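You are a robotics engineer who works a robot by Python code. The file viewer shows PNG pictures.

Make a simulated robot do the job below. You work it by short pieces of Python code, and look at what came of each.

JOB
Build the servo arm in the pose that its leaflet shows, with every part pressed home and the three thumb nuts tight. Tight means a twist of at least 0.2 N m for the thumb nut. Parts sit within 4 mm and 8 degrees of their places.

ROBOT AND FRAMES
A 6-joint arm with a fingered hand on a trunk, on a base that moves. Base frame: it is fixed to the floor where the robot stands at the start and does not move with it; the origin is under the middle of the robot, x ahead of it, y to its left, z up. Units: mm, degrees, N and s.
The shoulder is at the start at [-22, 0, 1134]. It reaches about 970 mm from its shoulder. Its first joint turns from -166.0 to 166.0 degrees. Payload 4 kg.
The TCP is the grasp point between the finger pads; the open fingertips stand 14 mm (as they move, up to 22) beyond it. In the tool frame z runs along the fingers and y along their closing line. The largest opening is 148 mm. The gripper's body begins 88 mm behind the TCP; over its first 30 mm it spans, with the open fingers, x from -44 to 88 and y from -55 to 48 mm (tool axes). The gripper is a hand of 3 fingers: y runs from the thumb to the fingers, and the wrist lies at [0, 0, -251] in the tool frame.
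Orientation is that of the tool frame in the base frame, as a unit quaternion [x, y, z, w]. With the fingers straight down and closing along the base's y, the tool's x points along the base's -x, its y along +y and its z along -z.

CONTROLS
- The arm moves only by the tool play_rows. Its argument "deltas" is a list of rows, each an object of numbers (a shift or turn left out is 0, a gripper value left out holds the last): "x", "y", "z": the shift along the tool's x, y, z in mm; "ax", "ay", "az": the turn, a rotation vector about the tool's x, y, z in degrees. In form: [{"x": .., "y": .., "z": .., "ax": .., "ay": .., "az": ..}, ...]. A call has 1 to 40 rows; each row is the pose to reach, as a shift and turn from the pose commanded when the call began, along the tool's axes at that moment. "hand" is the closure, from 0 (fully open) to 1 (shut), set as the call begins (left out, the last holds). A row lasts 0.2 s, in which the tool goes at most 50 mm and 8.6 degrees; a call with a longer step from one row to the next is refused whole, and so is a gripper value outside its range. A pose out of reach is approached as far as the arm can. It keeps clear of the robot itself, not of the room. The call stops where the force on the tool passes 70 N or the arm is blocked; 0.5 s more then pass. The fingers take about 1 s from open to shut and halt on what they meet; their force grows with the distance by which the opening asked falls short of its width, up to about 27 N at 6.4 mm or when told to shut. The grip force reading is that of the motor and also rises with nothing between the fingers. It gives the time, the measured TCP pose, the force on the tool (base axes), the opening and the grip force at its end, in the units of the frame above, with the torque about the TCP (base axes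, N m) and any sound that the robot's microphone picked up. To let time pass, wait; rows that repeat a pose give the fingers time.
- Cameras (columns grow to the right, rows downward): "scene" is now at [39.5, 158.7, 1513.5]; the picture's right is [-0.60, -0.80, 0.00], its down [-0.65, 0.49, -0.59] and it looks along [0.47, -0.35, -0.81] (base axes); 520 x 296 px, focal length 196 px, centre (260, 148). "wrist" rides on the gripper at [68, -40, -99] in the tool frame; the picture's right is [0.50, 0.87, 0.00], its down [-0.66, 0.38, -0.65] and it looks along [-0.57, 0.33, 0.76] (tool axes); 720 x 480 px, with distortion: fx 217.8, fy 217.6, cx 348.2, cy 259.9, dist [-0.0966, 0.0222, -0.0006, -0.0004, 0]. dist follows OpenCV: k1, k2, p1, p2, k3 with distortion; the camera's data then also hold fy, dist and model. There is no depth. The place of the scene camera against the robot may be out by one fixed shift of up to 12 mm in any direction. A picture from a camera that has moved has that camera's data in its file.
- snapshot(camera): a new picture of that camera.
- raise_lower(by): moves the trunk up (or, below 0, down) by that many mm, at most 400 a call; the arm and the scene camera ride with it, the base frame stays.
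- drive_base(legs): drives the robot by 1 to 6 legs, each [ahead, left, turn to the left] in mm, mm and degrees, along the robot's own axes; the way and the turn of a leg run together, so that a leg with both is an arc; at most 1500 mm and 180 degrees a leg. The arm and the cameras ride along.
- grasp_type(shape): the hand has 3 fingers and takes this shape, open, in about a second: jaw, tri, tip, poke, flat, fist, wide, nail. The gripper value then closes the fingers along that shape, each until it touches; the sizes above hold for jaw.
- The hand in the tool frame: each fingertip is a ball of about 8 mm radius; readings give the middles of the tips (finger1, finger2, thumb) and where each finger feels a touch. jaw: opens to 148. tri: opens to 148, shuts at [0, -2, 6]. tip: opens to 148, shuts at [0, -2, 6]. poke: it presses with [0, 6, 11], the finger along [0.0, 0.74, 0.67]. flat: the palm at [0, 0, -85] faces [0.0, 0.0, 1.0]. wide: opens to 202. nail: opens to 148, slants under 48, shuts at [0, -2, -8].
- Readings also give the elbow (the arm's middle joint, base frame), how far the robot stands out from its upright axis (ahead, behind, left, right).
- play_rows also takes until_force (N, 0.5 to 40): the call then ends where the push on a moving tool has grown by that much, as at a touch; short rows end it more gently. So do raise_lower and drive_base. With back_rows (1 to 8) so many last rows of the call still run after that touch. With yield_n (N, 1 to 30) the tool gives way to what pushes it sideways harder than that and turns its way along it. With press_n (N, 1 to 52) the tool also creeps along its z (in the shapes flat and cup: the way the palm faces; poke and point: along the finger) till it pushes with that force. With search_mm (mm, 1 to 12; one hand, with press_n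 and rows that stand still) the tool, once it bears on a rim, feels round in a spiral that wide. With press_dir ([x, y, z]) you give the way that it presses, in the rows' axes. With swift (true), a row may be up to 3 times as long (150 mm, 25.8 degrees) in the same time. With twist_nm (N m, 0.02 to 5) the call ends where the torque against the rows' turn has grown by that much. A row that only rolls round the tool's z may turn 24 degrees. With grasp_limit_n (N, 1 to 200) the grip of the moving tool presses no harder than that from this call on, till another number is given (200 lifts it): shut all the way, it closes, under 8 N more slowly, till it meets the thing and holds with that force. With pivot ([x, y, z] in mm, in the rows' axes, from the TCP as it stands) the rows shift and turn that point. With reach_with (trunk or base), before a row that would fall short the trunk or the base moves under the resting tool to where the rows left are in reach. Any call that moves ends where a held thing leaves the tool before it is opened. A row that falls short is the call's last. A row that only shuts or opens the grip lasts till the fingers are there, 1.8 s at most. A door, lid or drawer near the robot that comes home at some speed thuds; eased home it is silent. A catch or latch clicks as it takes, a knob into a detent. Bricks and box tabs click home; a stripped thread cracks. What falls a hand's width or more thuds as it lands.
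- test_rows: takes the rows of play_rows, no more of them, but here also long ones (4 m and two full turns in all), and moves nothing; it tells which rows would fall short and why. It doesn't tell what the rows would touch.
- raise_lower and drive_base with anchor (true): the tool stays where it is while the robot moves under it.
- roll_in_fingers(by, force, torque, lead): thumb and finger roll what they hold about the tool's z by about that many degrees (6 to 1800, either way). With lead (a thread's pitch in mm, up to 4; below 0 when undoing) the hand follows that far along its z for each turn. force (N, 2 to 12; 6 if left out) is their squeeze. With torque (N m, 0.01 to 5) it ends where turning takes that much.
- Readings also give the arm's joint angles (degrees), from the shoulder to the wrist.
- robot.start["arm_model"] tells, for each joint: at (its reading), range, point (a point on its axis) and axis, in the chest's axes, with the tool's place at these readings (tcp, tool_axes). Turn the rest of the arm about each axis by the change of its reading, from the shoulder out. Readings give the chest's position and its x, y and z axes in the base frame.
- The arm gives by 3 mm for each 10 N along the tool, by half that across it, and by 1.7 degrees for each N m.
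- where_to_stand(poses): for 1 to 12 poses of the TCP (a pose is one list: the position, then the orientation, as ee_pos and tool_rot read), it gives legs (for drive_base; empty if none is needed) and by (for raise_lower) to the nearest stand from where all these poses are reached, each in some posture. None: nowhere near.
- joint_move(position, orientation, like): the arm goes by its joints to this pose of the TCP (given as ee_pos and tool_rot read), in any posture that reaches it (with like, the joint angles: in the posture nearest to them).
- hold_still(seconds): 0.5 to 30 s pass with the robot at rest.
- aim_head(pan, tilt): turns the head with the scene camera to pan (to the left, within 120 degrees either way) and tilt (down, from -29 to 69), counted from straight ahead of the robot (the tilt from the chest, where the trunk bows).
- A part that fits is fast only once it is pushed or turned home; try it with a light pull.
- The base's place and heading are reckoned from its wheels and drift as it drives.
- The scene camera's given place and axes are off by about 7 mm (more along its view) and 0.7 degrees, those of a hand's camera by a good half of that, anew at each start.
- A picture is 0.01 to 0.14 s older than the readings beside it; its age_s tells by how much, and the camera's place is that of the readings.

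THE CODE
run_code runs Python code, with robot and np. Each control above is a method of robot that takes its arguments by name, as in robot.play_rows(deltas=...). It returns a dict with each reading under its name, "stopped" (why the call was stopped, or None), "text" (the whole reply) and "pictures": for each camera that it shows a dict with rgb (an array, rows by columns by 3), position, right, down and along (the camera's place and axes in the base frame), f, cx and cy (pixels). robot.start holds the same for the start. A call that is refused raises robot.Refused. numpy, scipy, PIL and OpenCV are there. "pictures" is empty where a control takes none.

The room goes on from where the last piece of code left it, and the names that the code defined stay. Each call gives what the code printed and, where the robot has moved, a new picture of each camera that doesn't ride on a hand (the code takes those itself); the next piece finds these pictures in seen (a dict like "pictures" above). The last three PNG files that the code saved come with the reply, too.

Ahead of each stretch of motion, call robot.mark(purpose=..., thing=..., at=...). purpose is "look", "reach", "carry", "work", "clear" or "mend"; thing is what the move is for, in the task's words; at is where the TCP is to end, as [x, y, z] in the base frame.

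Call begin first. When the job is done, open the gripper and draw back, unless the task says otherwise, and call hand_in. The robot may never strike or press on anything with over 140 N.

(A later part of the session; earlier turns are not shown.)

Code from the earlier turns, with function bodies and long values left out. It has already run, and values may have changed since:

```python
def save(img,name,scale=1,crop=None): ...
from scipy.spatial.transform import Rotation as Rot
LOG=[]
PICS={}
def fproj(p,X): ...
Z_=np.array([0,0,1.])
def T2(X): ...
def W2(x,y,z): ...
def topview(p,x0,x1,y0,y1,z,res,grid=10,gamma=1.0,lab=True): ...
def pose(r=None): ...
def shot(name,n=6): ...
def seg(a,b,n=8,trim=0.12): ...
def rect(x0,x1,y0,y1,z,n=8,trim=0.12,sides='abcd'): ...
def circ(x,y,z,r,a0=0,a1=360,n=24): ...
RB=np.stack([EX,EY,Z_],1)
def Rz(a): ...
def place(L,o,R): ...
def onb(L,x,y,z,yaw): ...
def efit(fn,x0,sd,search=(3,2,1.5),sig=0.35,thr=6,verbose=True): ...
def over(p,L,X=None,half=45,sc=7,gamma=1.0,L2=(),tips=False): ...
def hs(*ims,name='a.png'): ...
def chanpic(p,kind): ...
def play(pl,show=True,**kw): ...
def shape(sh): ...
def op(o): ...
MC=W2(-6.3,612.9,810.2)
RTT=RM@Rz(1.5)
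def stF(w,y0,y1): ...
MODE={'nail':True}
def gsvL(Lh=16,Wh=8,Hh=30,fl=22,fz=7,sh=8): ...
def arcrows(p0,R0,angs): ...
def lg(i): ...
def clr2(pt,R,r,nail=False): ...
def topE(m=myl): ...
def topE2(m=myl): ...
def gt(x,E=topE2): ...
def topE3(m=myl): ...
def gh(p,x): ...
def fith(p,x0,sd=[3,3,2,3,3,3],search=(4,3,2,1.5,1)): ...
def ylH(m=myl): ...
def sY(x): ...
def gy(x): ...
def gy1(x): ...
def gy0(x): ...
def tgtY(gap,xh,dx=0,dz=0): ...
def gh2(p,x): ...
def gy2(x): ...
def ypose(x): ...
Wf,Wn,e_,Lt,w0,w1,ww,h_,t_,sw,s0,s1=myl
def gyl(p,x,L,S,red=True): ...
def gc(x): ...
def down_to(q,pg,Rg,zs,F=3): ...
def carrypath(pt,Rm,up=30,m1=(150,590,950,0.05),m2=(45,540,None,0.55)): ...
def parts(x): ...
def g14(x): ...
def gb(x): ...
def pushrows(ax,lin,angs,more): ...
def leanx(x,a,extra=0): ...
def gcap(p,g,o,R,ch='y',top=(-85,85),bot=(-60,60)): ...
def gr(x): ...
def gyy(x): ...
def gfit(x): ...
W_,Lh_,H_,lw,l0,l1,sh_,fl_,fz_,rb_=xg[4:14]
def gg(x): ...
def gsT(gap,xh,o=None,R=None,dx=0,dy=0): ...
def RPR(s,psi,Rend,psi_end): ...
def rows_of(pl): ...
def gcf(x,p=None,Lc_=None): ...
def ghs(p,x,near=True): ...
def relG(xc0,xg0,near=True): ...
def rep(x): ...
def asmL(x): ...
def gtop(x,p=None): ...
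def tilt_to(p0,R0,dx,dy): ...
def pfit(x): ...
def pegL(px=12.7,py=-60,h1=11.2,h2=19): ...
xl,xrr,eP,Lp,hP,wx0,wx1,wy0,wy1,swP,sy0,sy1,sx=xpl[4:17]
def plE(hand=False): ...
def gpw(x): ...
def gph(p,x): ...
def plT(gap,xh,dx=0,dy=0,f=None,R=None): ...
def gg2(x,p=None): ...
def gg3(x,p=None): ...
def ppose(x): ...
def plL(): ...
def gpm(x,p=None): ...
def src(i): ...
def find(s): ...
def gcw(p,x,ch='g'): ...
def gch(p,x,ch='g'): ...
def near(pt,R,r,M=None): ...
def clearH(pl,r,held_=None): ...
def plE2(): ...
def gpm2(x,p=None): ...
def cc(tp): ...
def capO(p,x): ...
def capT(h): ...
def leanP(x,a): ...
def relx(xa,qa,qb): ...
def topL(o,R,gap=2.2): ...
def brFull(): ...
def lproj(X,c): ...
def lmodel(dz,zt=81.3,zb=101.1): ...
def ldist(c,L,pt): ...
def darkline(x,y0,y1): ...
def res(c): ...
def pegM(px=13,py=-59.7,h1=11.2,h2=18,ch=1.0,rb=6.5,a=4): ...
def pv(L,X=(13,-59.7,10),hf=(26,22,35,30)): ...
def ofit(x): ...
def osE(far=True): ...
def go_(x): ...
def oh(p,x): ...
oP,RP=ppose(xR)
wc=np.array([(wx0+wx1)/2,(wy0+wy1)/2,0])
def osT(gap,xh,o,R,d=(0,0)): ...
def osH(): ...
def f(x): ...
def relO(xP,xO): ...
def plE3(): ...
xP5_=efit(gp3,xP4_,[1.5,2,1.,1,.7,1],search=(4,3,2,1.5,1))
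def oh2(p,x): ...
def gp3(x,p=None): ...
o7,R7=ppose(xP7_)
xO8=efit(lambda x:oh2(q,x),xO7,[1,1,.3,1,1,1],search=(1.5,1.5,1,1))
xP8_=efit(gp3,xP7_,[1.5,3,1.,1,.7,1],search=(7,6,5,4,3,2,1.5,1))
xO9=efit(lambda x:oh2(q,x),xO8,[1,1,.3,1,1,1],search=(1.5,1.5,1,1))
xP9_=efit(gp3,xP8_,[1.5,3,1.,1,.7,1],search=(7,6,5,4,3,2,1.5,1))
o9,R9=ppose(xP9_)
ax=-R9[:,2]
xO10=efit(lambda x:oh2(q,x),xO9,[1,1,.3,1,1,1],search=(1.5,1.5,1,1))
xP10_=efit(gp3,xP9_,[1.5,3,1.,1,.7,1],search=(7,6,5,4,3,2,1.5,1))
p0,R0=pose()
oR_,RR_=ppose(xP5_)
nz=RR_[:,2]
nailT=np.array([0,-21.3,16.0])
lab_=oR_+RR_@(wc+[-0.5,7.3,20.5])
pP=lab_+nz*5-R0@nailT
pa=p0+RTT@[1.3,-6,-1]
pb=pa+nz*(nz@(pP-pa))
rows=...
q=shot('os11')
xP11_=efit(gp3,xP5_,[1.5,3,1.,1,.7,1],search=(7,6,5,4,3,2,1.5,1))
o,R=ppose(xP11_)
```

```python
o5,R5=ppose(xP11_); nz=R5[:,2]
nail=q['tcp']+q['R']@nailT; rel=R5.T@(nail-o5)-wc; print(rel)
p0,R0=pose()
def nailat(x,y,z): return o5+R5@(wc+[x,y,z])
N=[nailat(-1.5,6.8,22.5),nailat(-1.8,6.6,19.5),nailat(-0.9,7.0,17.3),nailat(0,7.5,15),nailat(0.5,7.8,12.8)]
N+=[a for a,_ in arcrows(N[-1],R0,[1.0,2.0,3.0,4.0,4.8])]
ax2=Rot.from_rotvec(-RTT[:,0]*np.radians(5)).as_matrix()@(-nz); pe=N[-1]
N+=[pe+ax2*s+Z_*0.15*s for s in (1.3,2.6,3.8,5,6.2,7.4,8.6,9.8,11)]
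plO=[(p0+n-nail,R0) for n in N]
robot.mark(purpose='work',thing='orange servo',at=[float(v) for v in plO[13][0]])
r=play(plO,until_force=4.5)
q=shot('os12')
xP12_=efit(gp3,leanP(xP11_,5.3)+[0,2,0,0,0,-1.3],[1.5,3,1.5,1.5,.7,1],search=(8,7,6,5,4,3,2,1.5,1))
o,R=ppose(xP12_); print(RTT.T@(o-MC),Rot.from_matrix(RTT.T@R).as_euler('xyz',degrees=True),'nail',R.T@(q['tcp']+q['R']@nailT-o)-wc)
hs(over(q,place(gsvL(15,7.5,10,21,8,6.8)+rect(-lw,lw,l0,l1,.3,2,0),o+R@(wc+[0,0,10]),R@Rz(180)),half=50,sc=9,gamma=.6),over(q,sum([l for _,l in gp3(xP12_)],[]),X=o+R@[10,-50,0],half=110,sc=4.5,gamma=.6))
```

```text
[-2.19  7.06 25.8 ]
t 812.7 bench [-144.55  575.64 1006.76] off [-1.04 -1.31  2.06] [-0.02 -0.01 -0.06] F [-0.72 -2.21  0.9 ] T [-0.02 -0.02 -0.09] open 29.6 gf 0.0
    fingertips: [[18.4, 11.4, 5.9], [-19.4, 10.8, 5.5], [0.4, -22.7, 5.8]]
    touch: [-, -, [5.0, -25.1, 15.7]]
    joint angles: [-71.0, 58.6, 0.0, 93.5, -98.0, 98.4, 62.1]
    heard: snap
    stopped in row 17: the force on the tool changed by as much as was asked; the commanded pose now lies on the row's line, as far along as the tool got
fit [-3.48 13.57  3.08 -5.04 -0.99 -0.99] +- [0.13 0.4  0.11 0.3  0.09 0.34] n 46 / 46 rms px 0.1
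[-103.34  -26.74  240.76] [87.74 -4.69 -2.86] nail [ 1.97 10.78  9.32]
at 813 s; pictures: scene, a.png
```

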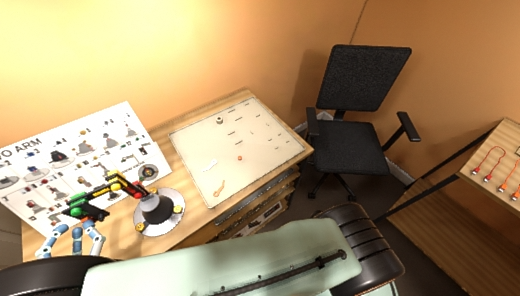

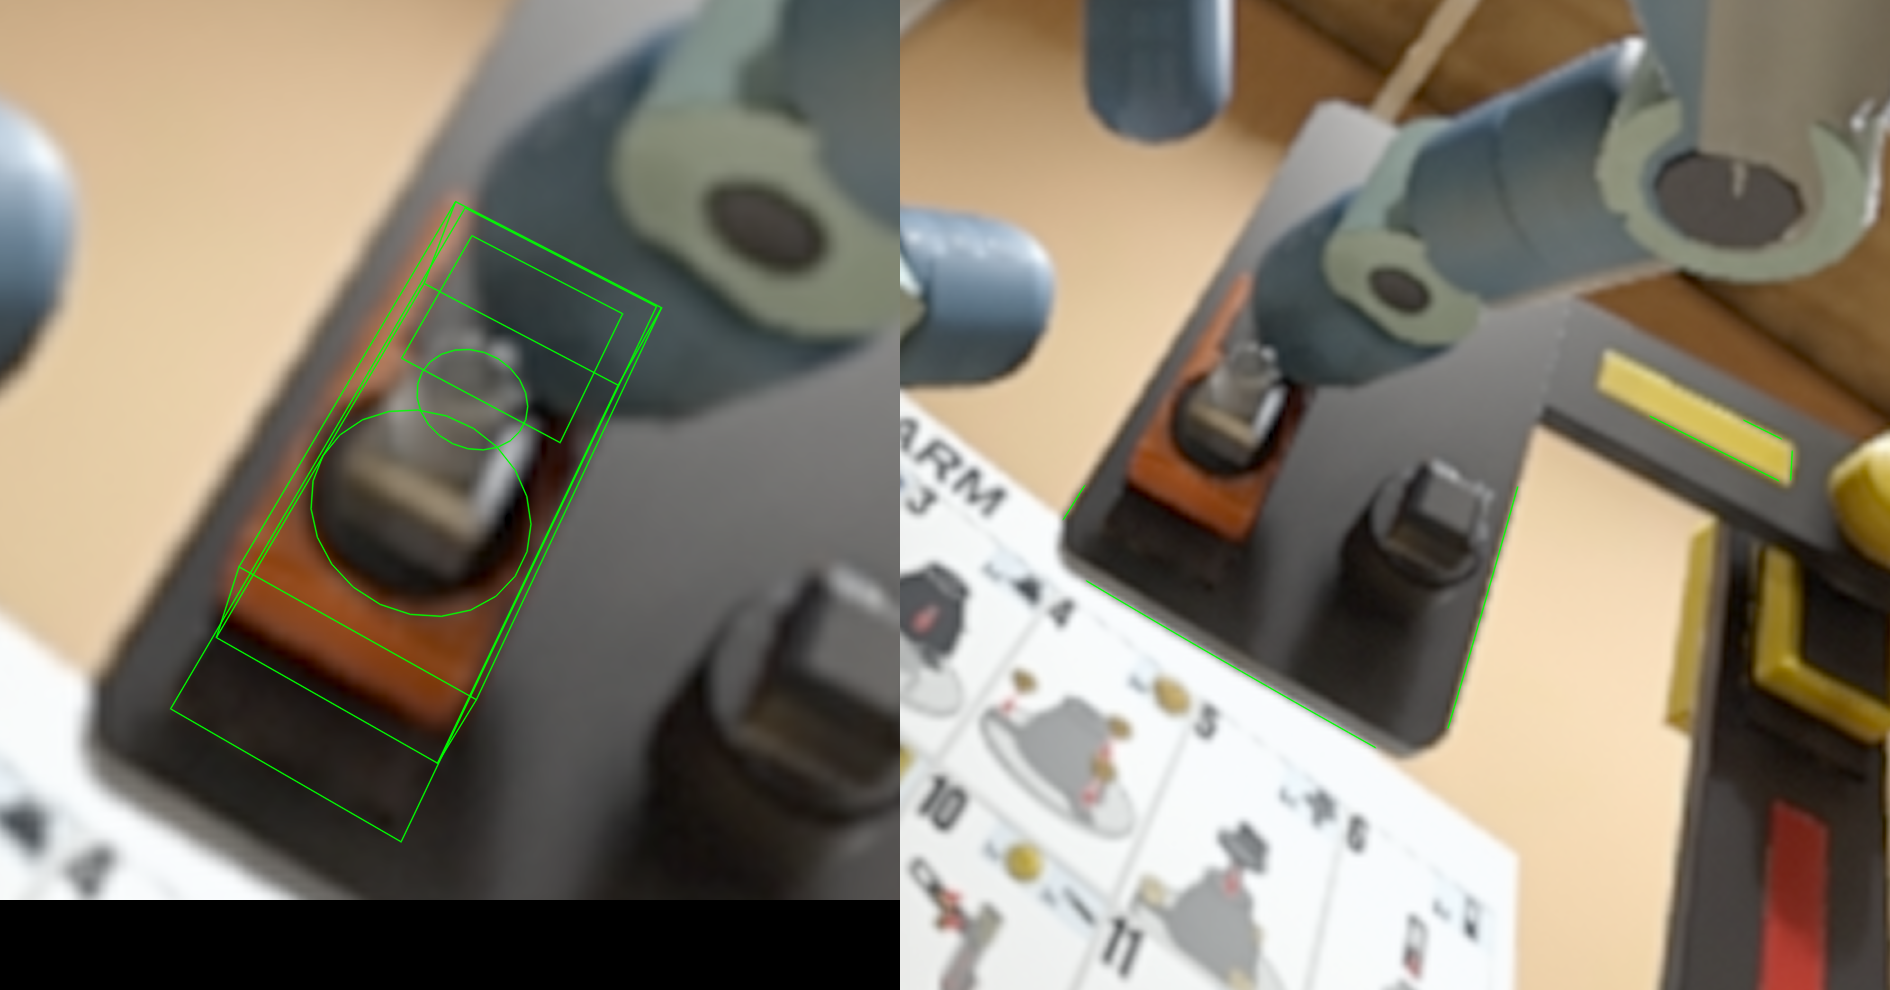

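```python
for nm,Xj in (('white',W2(218,668,808)),('orange',W2(208,560,808))):
    ks=[]
    for k in PICS:
        p=PICS[k]
        try:
            uv=fproj(p,Xj)[0]; d=np.linalg.norm(p['position']-Xj)
            if 15<uv[0]<705 and 15<uv[1]<465 and d<260 and (Xj-p['position'])@np.array(p['along'])>0.4*d and p.get('stand')==2: ks.append((int(d),k))
        except Exception as e: pass
    ks.sort(); print(nm,[(d,k,T2(PICS[k]['position']).round().tolist()) for d,k in ks])
    c=T2(Xj); ims=[topview(PICS[k],c[0]-48,c[0]+48,c[1]-36,c[1]+36,809.5,4,10) for d,k in ks[:15]]
    while len(ims)%5: ims.append(ims[0]*0)
    save(np.vstack([np.hstack(ims[i:i+5]) for i in range(0,len(ims),5)]),nm+'.png')
```

```text
white [(121, 'rc2', [251.0, 591.0, 896.0]), (122, 'rc1', [251.0, 591.0, 897.0]), (139, 'gs1', [206.0, 604.0, 932.0]), (139, 'gs2', [206.0, 604.0, 932.0]), (147, 'yc1', [284.0, 573.0, 900.0]), (149, 'rc0', [254.0, 589.0, 930.0]), (166, 'rl6', [358.0, 681.0, 898.0]), (166, 'rl7', [358.0, 682.0, 897.0]), (168, 'yc0', [285.0, 570.0, 928.0]), (170, 'gs0', [205.0, 603.0, 965.0]), (172, 'rl1', [353.0, 689.0, 913.0]), (173, 'rl2', [354.0, 688.0, 913.0]), (184, 'rl5', [357.0, 682.0, 929.0]), (184, 'rl8', [358.0, 681.0, 928.0]), (191, 'rl3', [353.0, 689.0, 942.0]), (192, 'rl0', [356.0, 689.0, 941.0]), (197, 'rl4', [354.0, 688.0, 950.0]), (208, 'blue1', [378.0, 629.0, 936.0]), (208, 'blue2', [377.0, 626.0, 937.0]), (231, 'yl1', [276.0, 873.0, 899.0]), (232, 'n3m', [110.0, 488.0, 908.0]), (234, 'n3l', [109.0, 487.0, 910.0]), (236, 'n3n', [106.0, 486.0, 909.0]), (236, 'n3o', [105.0, 486.0, 908.0]), (238, 'n3p', [103.0, 485.0, 908.0]), (244, 'blue0', [382.0, 628.0, 984.0]), (244, 'yl2', [276.0, 873.0, 928.0]), (251, 'ye2', [344.0, 493.0, 937.0]), (251, 'ye3', [344.0, 493.0, 937.0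]), (252, 'yl0', [275.0, 872.0, 945.0]), (255, 'n3k', [75.0, 497.0, 933.0]), (257, 'n3j', [73.0, 496.0, 933.0])]
orange [(102, 'rc2', [251.0, 591.0, 896.0]), (103, 'rc1', [251.0, 591.0, 897.0]), (120, 'yc1', [284.0, 573.0, 900.0]), (131, 'gs1', [206.0, 604.0, 932.0]), (131, 'gs2', [206.0, 604.0, 932.0]), (133, 'rc0', [254.0, 589.0, 930.0]), (143, 'yc0', [285.0, 570.0, 928.0]), (163, 'gs0', [205.0, 603.0, 965.0]), (192, 'n3k', [75.0, 497.0, 933.0]), (194, 'n3j', [73.0, 496.0, 933.0]), (197, 'n3i', [72.0, 484.0, 929.0]), (199, 'ye2', [344.0, 493.0, 937.0]), (199, 'ye3', [344.0, 493.0, 937.0]), (201, 'n3h', [72.0, 481.0, 934.0]), (203, 'n3g', [71.0, 480.0, 935.0]), (204, 'n3f', [71.0, 480.0, 937.0]), (208, 'n3d', [53.0, 494.0, 932.0]), (210, 'n3s', [49.0, 486.0, 924.0]), (211, 'n3r', [46.0, 485.0, 920.0]), (211, 'ye1', [345.0, 494.0, 955.0]), (212, 'rl6', [358.0, 681.0, 898.0]), (212, 'rl7', [358.0, 682.0, 897.0]), (214, 'n3q', [43.0, 485.0, 923.0]), (219, 'n3t', [36.0, 497.0, 929.0]), (220, 'rl1', [353.0, 689.0, 913.0]), (221, 'n3c', [52.0, 494.0, 951.0]), (221, 'rl2', [354.0, 688.0, 913.0]), (222, 'blue2', [377.0, 626.0, 937.0]), (223, 'blue1', [378.0, 629.0, 936.0]), (227, 'rl5', [357.0, 682.0, 929.0]), (227, 'rl8', [358.0, 681.0, 928.0]), (228, 'n3e', [26.0, 500.0, 932.0]), (233, 'n3b', [413.0, 533.0, 916.0]), (235, 'rl3', [353.0, 689.0, 942.0]), (235, 'ye0', [349.0, 495.0, 985.0]), (237, 'rl0', [356.0, 689.0, 941.0]), (240, 'rl4', [354.0, 688.0, 950.0]), (244, 'n3a', [414.0, 532.0, 937.0]), (256, 'blue0', [382.0, 628.0, 984.0])]
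at 813 s; pictures: white.png, orange.png
```

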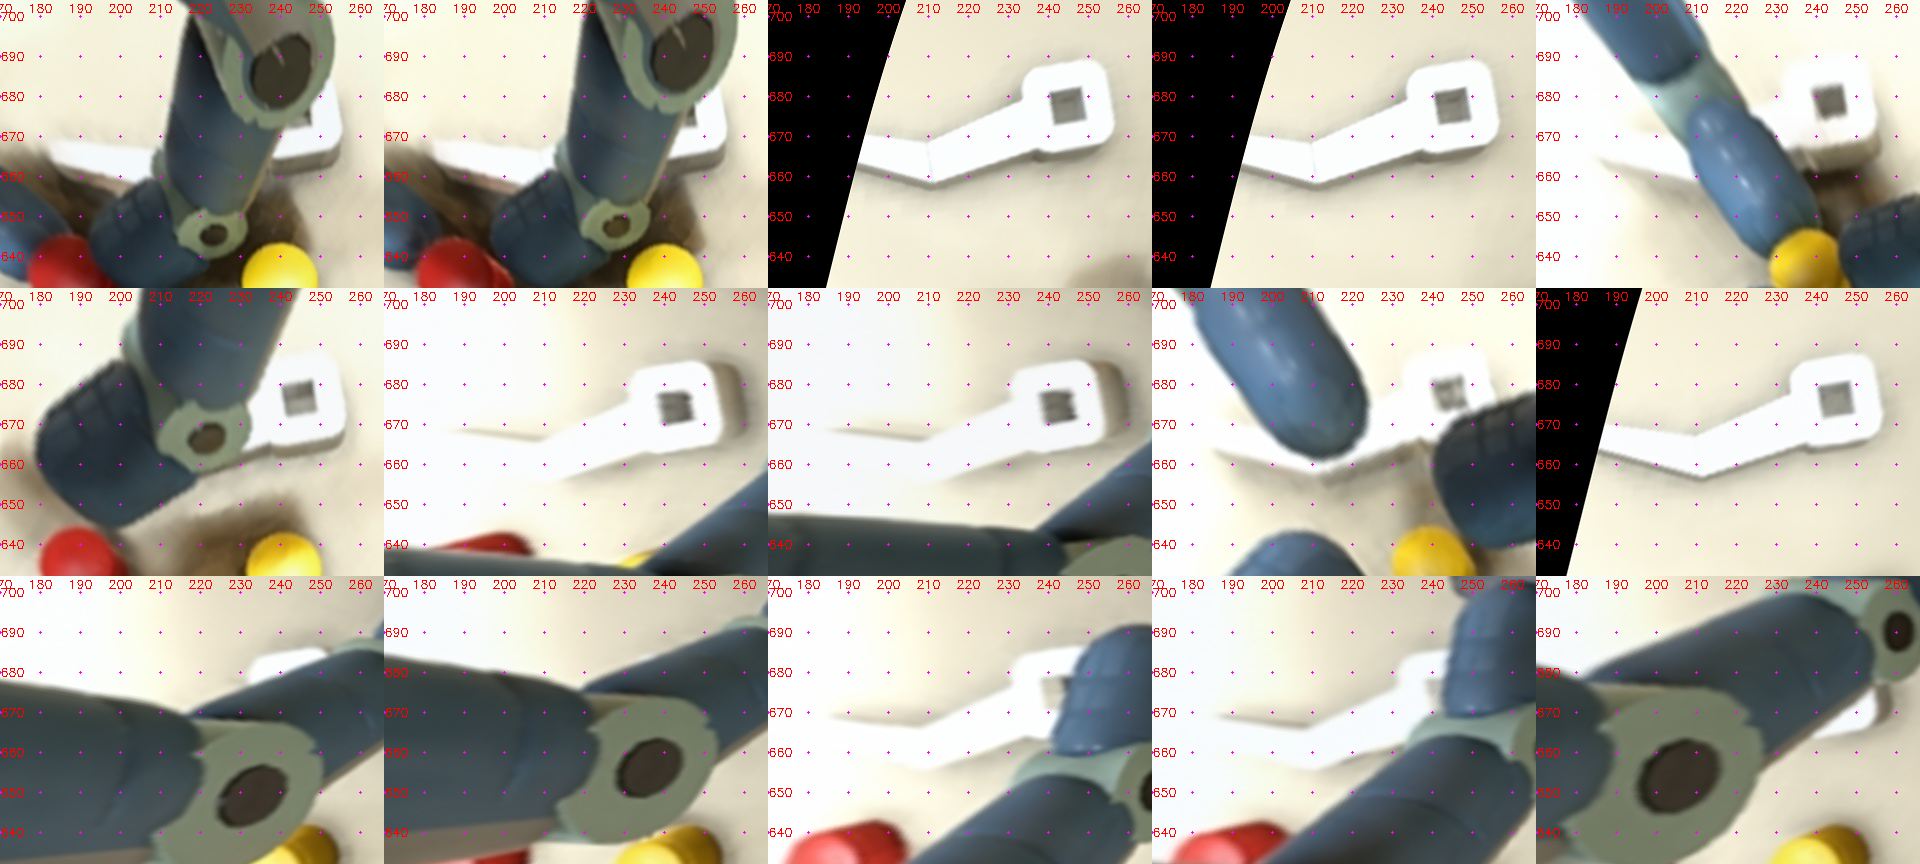

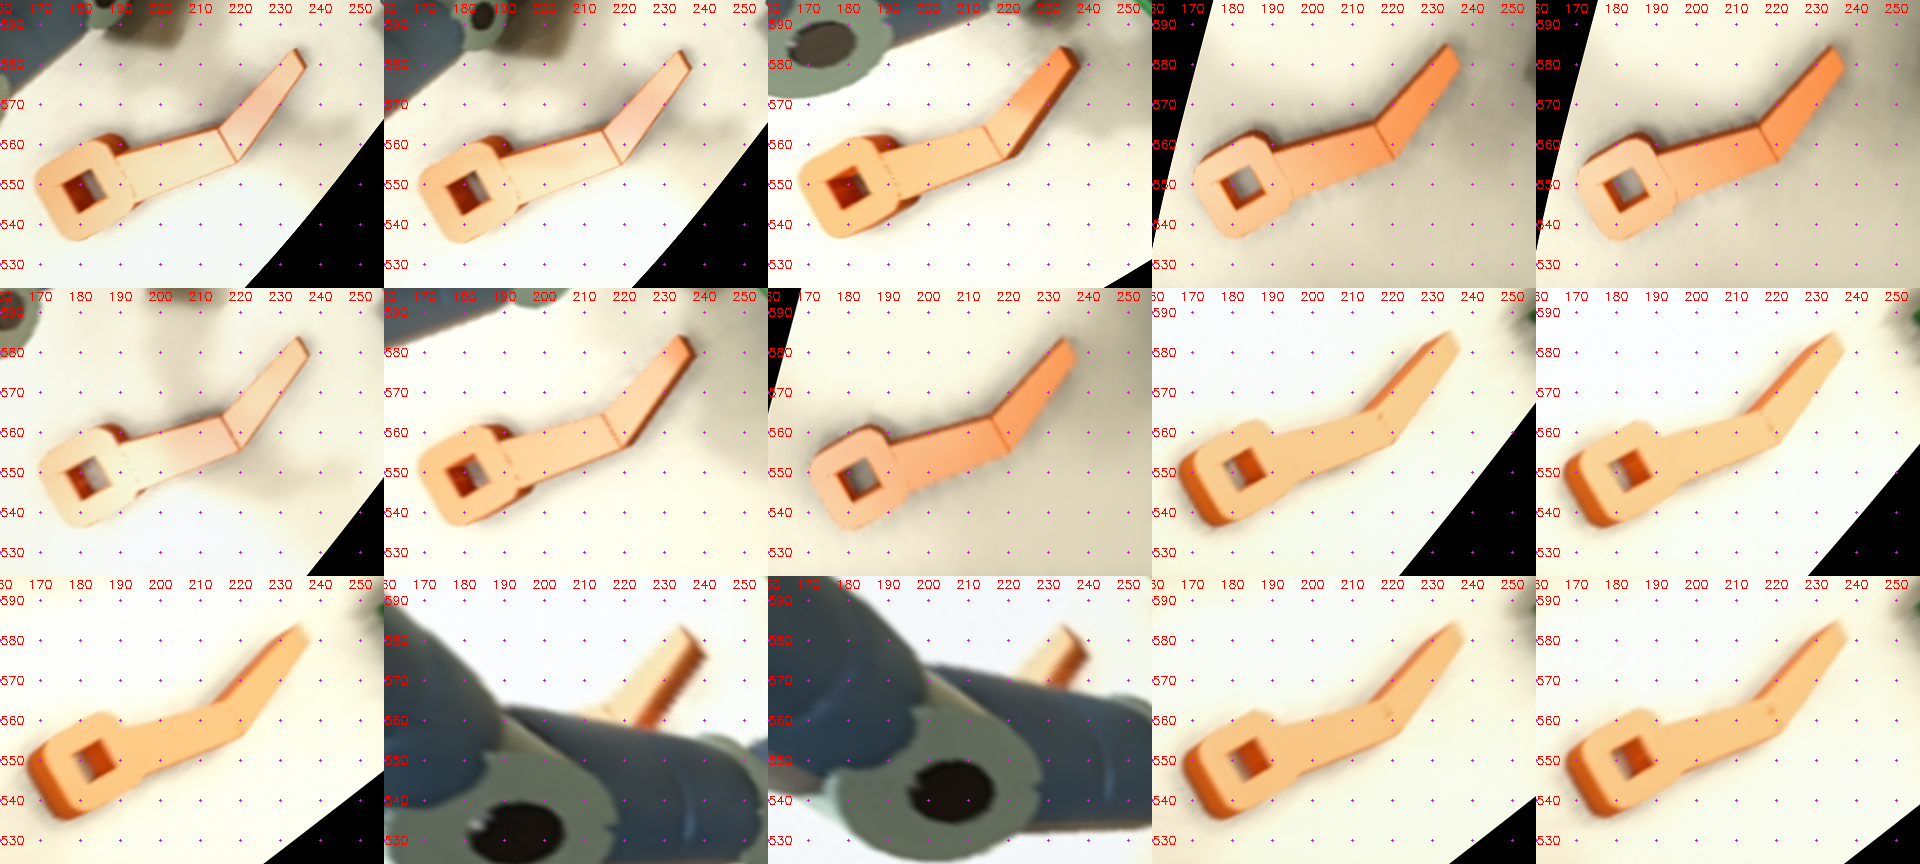

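```python
def jawparts(d,m=1):
    """outline pieces of the orange jaw (m=1) or the white one (m=-1); top face at z=0"""
    a,rc,h,ao,ai,eox,eoy,eix,eiy,tox,toy,tix,tiy,t=d
    P=dict(top=seg((-a+rc,a,0),(a-rc,a,0),6,.05),out=seg((-a,-a+rc,0),(-a,a-rc,0),6,.05),inn=seg((a,-a+rc,0),(a,a-rc,0),6,.05),
      c_to=circ(-a+rc,a-rc,0,rc,100,170,5),c_ti=circ(a-rc,a-rc,0,rc,10,80,5),c_bo=circ(-a+rc,-a+rc,0,rc,185,230,4),c_bi=circ(a-rc,-a+rc,0,rc,290,355,5),
      ao=seg((ao,-a,0),(eox,eoy,0),10,.12),ai=seg((ai,-a,0),(eix,eiy,0),10,.12),fo=seg((eox,eoy,0),(tox,toy,0),10,.08),fi=seg((eix,eiy,0),(tix,tiy,0),10,.08),tip=seg((tox,toy,0),(tix,tiy,0),3,.25),
      hb=seg((-h,-h,0),(h,-h,0),4,.22),hi=seg((h,-h,0),(h,h,0),4,.22),ht=seg((h,h,0),(-h,h,0),4,.22),ho=seg((-h,h,0),(-h,-h,0),4,.22))
    return {k:v*[m,1,1] for k,v in P.items()}
def jawE(d,m,cam,keys=None):
    """silhouette edges as seen from cam (in the jaw's frame)"""
    P=jawparts(d,m); out=[]
    for k,l in P.items():
        if keys is not None and k not in keys: continue
        if k[0]=='h': out.append(l); continue
        tg=np.gradient(l,axis=0); n=np.c_[tg[:,1],-tg[:,0],np.zeros(len(l))]; n/=np.linalg.norm(n,axis=1)[:,None]
        ref={'ao':(-m,0),'fo':(-m,0),'ai':(m,0),'fi':(m,0),'tip':(0,-1)}.get(k,l.mean(0)[:2])
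        n*=np.sign(n[:,:2].mean(0)@np.array(ref)); vis=((cam-l)*n).sum(1).mean()>0
        out.append(l+[0,0,-d[-1]+.2 if vis else -.1])
    return out
def jawL(d,m,z=(0,)):
    a,rc,h,ao,ai,eox,eoy,eix,eiy,tox,toy,tix,tiy,t=d
    O=np.vstack([circ(a-rc,-a+rc,0,rc,270,360,5),circ(a-rc,a-rc,0,rc,0,90,5),circ(-a+rc,a-rc,0,rc,90,180,5),circ(-a+rc,-a+rc,0,rc,180,240,4),[(ao,-a,0),(eox,eoy,0),(tox,toy,0),(tix,tiy,0),(eix,eiy,0),(ai,-a,0),(a-rc,-a,0)]])*[m,1,1]
    return [O+[0,0,k] for k in z]+rect(-h,h,-h,h,0,2,0)
dj0=np.array([11,5,4.3,-8.3,3.8,-13,-36.5,-3.3,-35.5,-1.5,-62.5,3.8,-61,5.5])
PJ=[PICS[k] for k in('gs1','yc0','rc1','gs0','n3i')]
def jfit(x):
    d=x[4:18]; out=[]
    for i,p in enumerate(PJ):
        o=W2(*x[:3])+(0 if i==0 else x[18+3*(i-1):21+3*(i-1)]);R=RB@Rz(x[3])
        out.append((chanpic(p,'o'),place(jawE(d,1,R.T@(p['position']-o)),o,R)))
    return out
xj_=efit(jfit,np.r_[182.3,549,809.7,120,dj0,np.zeros(12)],np.r_[1,1,.7,2,np.ones(14),np.ones(12)*.8],search=(3,2,1.5,1))
dj=xj_[4:18]; print(dj.round(2)); G=jfit(xj_)
hs(*[over(p,G[i][1],half=h,sc=320/h) for i,(p,h) in enumerate(zip(PJ[:3],(75,70,85)))])
PW=[PICS[k] for k in('gs1','gs0','gp0')]
def wfit(x):
    out=[]
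    for i,p in enumerate(PW[:2]):
        o=W2(*x[:3])+(0 if i==0 else x[4:7]);R=RB@Rz(x[3])
        out.append((p,place(jawE(dj,-1,R.T@(p['position']-o),('top','out','inn','c_to','c_ti','c_bi','ao','ai','hb','hi','ht','ho')),o,R)))
    return out
xw_=efit(wfit,[245,677,809.7,-82,0,0,0],[2,2,.7,2,.8,.8,.8],search=(3,2,1.5,1),thr=3)
hs(*[over(p,onb(jawL(dj,-1),*xw_[:4]),half=h,sc=320/h,gamma=2) for p,h in zip(PW,(90,70,70))],name='b.png')
```

```text
fit [182.66 549.57 810.36 119.77  10.69   5.36   3.75  -9.35   3.64 -13.1  -36.02  -2.89 -35.99  -1.01 -62.12   4.92 -62.1    4.65  -0.1    0.52   0.64  -1.03   0.86   0.27
  -1.2    0.02  -0.04  -0.11  -0.29  -0.64] +- [0.08 0.17 0.38 0.24 0.04 0.1  0.03 0.08 0.08 0.16 0.18 0.16 0.19 0.27 0.23 0.27 0.23 0.11 0.14 0.27 0.22 0.09 0.16 0.18 0.1  0.06 0.27 0.31 0.47 0.25] n 429 / 480 rms px 0.17
[ 10.69   5.36   3.75  -9.35   3.64 -13.1  -36.02  -2.89 -35.99  -1.01 -62.12   4.92 -62.1    4.65]
fit [244.04 676.03 811.97 -80.04  -1.14  -0.09   0.05] +- [0.12 0.21 0.32 0.11 0.23 0.19 0.46] n 132 / 138 rms px 0.24
at 813 s; pictures: a.png, b.png
```

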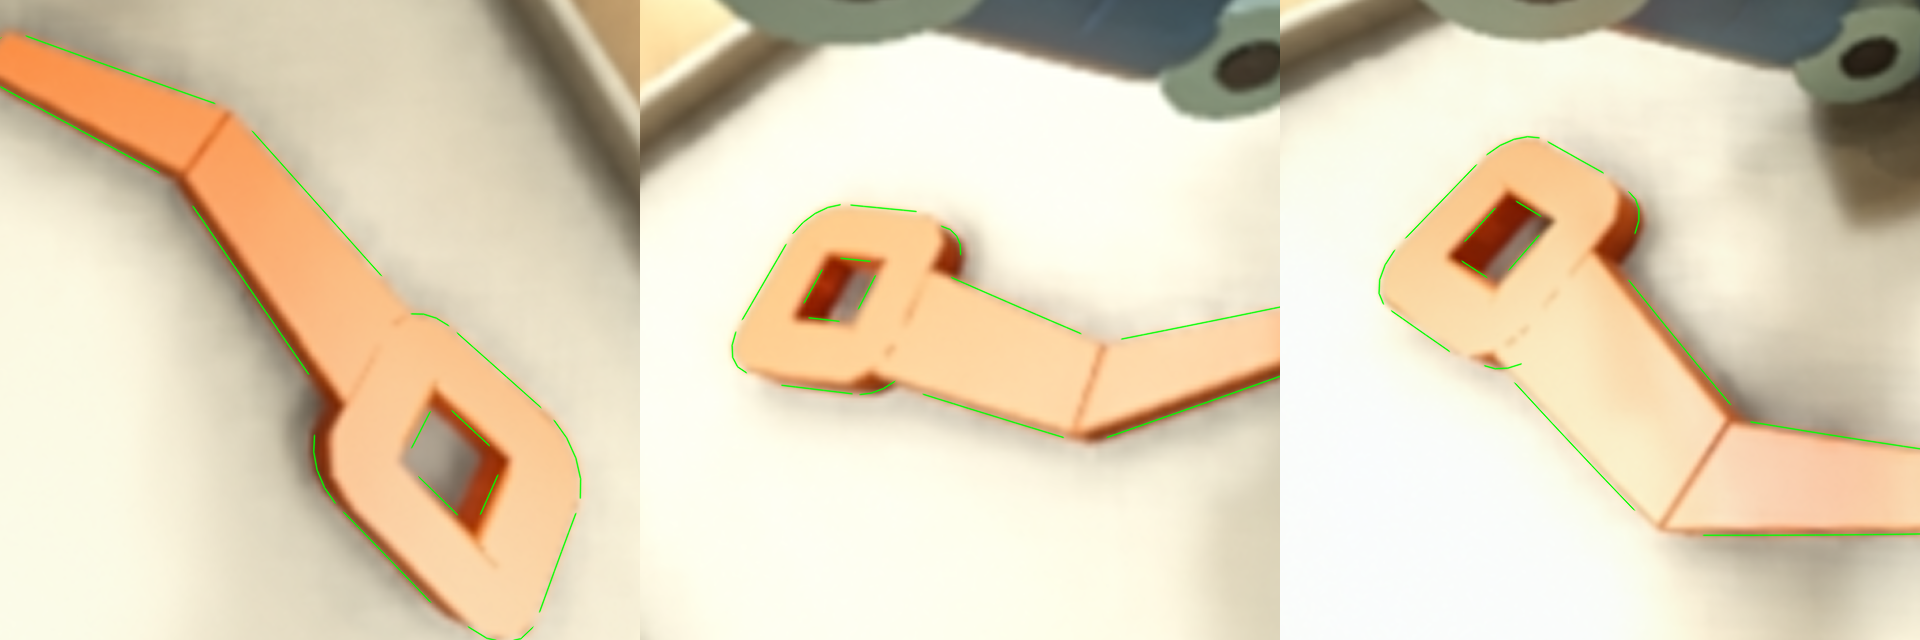

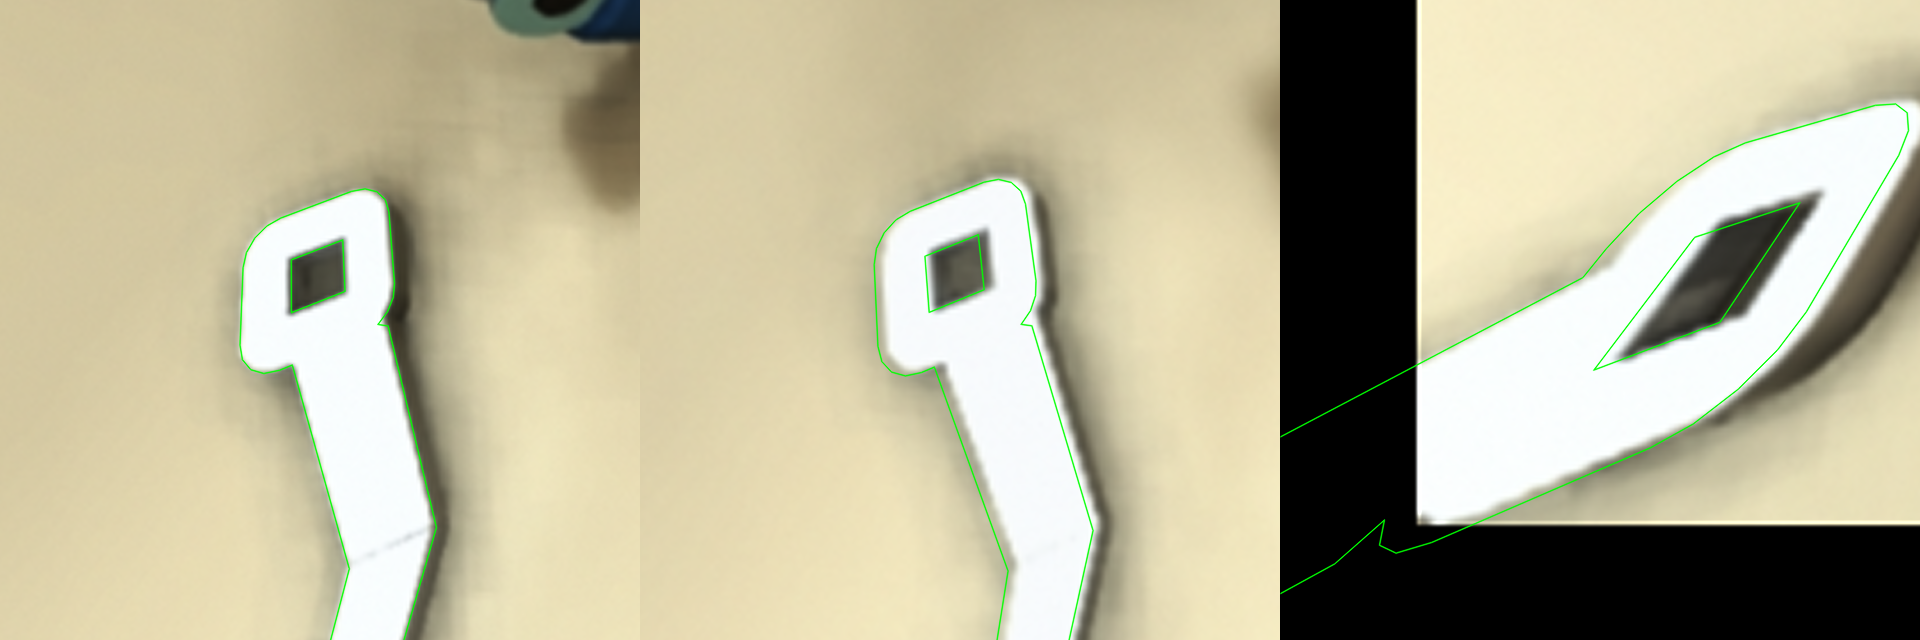

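```python
dj=np.array([10.5,5,4.25,-9.1,3.5,-13,-36,-3,-36,-1,-62,5,-62,5.3])
a_=find("shot('f5')")[0]; b_=find("shot('f11')")[0]
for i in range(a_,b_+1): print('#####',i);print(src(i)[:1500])
for i in list(range(281,286))+list(range(292,300)):
    r_=LOG[i]; print(i,r_['time_s'],T2(r_['ee_pos']).round(1),r_['opening'],r_['grip_force'],r_['fingertips'],[l for l in r_['text'].split('\n') if l.startswith('touch')])
```

```text
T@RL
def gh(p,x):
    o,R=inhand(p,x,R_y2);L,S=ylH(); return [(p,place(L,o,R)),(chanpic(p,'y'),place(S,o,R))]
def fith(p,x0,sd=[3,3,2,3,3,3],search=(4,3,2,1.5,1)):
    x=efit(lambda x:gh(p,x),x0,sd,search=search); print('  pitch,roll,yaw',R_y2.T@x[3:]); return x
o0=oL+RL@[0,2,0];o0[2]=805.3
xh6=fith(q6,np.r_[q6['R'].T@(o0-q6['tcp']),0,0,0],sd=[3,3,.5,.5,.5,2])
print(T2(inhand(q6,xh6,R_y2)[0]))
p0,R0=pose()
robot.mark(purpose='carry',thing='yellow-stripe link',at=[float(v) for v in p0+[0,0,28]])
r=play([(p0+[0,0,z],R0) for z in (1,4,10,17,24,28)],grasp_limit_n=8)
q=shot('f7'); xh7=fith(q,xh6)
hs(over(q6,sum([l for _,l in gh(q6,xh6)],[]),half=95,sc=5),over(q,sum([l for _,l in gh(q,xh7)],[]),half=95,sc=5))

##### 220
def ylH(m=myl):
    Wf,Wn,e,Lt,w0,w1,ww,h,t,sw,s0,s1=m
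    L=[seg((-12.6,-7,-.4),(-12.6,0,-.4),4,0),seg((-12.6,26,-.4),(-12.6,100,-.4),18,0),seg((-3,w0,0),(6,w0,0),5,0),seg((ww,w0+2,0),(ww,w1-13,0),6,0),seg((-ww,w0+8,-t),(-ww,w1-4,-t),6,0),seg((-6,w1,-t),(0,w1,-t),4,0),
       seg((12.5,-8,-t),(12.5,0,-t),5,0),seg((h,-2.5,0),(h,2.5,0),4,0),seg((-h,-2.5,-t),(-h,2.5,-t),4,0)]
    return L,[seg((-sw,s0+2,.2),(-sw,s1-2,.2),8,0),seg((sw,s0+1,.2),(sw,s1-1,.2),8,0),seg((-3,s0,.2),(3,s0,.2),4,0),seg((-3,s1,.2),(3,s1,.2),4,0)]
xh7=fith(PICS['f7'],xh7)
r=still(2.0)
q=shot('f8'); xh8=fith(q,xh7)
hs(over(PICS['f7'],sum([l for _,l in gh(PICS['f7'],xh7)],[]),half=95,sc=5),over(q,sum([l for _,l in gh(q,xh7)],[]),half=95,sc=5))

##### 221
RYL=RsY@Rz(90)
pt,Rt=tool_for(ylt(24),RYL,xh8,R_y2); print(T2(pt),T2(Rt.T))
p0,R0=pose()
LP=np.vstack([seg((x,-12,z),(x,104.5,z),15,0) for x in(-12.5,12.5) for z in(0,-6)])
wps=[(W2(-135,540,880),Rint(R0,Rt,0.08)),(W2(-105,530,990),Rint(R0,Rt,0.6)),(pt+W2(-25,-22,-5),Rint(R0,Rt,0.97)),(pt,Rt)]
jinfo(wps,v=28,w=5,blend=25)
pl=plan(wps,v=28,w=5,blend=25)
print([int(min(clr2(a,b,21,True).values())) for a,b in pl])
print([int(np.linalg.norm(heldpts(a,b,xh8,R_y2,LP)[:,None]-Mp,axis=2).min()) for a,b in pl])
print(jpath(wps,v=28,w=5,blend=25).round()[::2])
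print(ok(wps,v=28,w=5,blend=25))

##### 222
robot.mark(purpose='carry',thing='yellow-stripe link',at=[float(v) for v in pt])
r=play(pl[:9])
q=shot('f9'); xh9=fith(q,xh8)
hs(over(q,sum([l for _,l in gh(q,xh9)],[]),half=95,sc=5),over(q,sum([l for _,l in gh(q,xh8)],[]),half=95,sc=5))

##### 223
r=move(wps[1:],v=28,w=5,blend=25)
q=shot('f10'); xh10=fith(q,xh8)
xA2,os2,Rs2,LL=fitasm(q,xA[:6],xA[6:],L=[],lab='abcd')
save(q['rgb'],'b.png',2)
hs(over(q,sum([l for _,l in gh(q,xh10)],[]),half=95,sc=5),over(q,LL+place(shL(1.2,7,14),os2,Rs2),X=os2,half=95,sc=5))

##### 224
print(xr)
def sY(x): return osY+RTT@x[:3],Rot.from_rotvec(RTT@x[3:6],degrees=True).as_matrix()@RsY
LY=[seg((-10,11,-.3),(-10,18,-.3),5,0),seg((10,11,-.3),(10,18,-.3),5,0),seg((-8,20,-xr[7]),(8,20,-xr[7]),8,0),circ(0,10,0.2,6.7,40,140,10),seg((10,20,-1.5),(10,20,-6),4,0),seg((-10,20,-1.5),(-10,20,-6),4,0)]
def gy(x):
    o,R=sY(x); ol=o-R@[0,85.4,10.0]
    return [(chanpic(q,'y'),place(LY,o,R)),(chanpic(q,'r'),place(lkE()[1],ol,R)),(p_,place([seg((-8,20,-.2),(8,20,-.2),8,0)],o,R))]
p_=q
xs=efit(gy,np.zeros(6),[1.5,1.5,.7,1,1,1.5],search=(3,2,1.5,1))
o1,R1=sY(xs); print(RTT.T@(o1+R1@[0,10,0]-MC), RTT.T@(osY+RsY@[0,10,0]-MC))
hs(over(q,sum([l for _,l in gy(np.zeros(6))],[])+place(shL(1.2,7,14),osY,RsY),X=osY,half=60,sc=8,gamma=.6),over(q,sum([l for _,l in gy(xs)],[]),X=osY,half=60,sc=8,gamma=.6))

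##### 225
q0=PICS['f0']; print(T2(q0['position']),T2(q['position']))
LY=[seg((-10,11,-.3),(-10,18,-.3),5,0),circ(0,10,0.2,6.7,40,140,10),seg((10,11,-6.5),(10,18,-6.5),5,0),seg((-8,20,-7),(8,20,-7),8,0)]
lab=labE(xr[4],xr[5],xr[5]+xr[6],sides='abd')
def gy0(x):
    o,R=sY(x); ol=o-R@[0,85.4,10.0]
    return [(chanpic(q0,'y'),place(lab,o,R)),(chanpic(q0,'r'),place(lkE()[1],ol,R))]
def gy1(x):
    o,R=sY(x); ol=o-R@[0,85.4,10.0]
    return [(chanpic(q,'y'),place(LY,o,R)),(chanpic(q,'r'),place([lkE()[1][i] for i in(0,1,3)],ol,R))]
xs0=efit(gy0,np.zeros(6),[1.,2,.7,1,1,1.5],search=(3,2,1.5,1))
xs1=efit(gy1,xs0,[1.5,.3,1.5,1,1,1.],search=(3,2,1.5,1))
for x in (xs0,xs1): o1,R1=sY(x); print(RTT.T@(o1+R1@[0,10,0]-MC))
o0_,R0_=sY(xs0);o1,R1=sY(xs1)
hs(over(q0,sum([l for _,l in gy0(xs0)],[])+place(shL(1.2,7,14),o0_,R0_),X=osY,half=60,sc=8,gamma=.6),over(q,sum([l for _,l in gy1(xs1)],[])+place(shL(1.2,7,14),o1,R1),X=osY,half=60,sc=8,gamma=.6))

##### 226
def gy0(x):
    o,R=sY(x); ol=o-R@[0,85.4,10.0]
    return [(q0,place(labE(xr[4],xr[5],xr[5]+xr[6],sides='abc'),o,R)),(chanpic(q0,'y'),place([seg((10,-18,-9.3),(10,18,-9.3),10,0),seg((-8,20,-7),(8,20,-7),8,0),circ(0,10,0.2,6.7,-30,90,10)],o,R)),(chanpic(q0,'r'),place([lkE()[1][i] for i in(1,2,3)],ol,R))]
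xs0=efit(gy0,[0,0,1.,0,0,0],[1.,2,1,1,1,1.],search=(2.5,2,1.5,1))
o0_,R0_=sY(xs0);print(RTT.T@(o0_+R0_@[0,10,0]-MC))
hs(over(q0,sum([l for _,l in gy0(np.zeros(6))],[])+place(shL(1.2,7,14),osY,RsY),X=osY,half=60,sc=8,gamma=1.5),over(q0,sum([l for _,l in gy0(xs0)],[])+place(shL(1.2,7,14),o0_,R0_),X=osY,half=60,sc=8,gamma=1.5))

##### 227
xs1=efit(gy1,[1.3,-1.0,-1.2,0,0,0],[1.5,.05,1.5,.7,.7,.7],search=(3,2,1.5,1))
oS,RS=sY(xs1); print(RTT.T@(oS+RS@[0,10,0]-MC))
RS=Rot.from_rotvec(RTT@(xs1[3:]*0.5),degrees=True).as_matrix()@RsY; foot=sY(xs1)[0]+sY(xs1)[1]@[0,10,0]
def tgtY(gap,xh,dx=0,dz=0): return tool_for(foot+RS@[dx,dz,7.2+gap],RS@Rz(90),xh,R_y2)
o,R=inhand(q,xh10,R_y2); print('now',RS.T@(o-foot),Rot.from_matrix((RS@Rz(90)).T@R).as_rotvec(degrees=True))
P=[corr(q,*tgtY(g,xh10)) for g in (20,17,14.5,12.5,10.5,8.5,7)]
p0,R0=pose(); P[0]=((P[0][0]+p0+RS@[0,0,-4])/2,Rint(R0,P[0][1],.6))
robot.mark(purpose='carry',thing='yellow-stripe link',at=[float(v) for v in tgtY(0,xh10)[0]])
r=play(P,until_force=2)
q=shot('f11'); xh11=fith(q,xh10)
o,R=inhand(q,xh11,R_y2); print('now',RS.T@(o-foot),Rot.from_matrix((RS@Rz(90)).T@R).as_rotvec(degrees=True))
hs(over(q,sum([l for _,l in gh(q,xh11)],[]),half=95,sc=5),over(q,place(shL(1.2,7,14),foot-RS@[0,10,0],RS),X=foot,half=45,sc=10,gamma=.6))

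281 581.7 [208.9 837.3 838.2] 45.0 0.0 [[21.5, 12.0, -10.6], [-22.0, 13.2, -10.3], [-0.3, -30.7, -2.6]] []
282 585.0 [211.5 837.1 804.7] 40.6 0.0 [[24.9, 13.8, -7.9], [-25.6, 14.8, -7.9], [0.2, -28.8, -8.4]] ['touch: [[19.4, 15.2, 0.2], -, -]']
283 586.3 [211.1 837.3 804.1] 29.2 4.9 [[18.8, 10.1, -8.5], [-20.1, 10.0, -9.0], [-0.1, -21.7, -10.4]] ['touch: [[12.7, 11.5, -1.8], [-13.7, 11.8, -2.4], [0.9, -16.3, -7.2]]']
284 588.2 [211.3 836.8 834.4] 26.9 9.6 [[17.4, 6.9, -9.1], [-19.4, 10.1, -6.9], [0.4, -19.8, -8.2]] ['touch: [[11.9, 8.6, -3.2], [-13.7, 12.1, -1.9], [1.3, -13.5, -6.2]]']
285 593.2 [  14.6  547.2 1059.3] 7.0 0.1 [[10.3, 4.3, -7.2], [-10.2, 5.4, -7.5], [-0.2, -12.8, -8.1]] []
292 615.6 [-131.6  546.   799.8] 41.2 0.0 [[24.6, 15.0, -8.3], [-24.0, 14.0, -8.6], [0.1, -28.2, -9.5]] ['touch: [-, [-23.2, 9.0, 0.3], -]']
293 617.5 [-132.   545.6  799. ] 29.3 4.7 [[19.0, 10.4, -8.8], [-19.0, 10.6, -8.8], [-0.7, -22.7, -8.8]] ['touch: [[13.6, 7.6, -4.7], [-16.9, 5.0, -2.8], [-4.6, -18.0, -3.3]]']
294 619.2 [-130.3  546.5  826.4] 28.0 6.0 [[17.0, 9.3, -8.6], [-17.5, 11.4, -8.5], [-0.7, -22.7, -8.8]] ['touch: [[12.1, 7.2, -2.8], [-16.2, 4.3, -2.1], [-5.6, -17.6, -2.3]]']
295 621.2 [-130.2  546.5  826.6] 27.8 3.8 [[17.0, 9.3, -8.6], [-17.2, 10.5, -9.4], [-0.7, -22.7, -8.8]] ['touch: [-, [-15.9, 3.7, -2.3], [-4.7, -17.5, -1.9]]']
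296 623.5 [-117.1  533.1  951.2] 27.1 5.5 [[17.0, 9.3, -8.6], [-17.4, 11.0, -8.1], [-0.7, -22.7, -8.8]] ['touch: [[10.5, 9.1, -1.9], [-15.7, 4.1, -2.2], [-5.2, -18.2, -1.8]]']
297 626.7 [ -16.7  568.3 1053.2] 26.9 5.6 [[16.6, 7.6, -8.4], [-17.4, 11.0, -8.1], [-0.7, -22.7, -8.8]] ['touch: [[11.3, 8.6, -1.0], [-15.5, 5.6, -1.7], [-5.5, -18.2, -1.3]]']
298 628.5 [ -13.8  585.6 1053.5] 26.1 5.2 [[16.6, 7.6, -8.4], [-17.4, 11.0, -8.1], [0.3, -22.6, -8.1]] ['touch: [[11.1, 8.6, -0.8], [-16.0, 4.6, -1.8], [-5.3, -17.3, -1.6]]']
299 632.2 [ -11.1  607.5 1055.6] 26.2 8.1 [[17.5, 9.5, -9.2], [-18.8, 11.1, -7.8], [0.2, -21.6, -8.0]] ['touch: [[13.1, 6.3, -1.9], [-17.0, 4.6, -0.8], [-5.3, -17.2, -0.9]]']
at 813 s; pictures: none, as the robot has not moved
```

```python
p0,R0=pose(); nz=RP[:,2]
pe=plO[4][0]+nz*40+W2(22,0,-6)
robot.mark(purpose='clear',thing='orange servo',at=[float(v) for v in pe])
r=play([plO[i] for i in (12,9,7,5)]+[(plO[4][0]+nz*3,R0),(plO[4][0]+nz*14,R0),(plO[4][0]+nz*29+W2(7,0,-2),R0),(pe,R0)])
shape('nail'); MODE['nail']=True
q=shot('os13')
def plE4():
    return [seg((xl,-73,-.3),(xl,7,-.3),20,0),seg((xrr,-73,-.3),(xrr,-20,-.3),14,0),seg((-19,-Lp,-5.7),(19,-Lp,-5.7),12,0),seg((-20,eP,-.3),(-13,eP,-.3),3,0)]
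def gp4(x,p=None):
    p=q if p is None else p
    o,R=ppose(x); oy=o+R@[88.25,0,-17.2]; Ry=R@Rz(90)
    return [(p,place(plE4(),o,R)),(chanpic(p,'y'),place(stF(sw,s0,s1),oy,Ry)),(chanpic(p,'g'),place(plE()[1],o,R))]
xP13=efit(gp4,xP11_,[1.5,3,1.5,1.5,.7,1],search=(6,5,4,3,2,1.5,1))
o,R=ppose(xP13); print(RTT.T@(o-MC),Rot.from_matrix(RTT.T@R).as_euler('xyz',degrees=True),R.T@(q['position']-o))
oS_=o+R@(wc+[0,0,10])
hs(over(q,place(gsvL(15,7.5,10,21,8,6.8)+rect(-lw,lw,l0,l1,.3,2,0),oS_,R@Rz(180))+place(pegM(12.5,-59.5,11.2,17.3),o,R),X=o+R@[0,-57,8],half=45,sc=11,gamma=.6),over(q,sum([l for _,l in gp4(xP13)],[]),X=o+R@[20,-35,0],half=100,sc=4.9,gamma=.6))
```

```text
t 814.7 bench [-128.53  522.14  989.95] off [-1.64 -1.16 -0.48] [-0.01  0.02  0.14] F [-0.29  0.67  0.  ] T [0.01 0.   0.01] open 29.6 gf 0.2
    fingertips: [[18.4, 11.4, 5.9], [-19.4, 10.8, 5.5], [0.4, -22.7, 5.8]]
    joint angles: [-75.9, 59.0, 0.0, 99.4, -92.7, 100.9, 68.3]
nail [[70.1, 39.9, 6.5], [-69.7, 39.7, 5.6], [0.3, -80.9, 7.9]] 142.5 None
fit [-3.49 -1.47 -1.43  0.26 -0.63  0.96] +- [0.08 0.25 0.13 0.31 0.09 0.22] n 99 / 101 rms px 0.22
[-103.34  -41.79  236.26] [93.02 -4.09 -1.28] [   9.94 -116.51  160.68]
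at 816 s; pictures: scene, a.png
```

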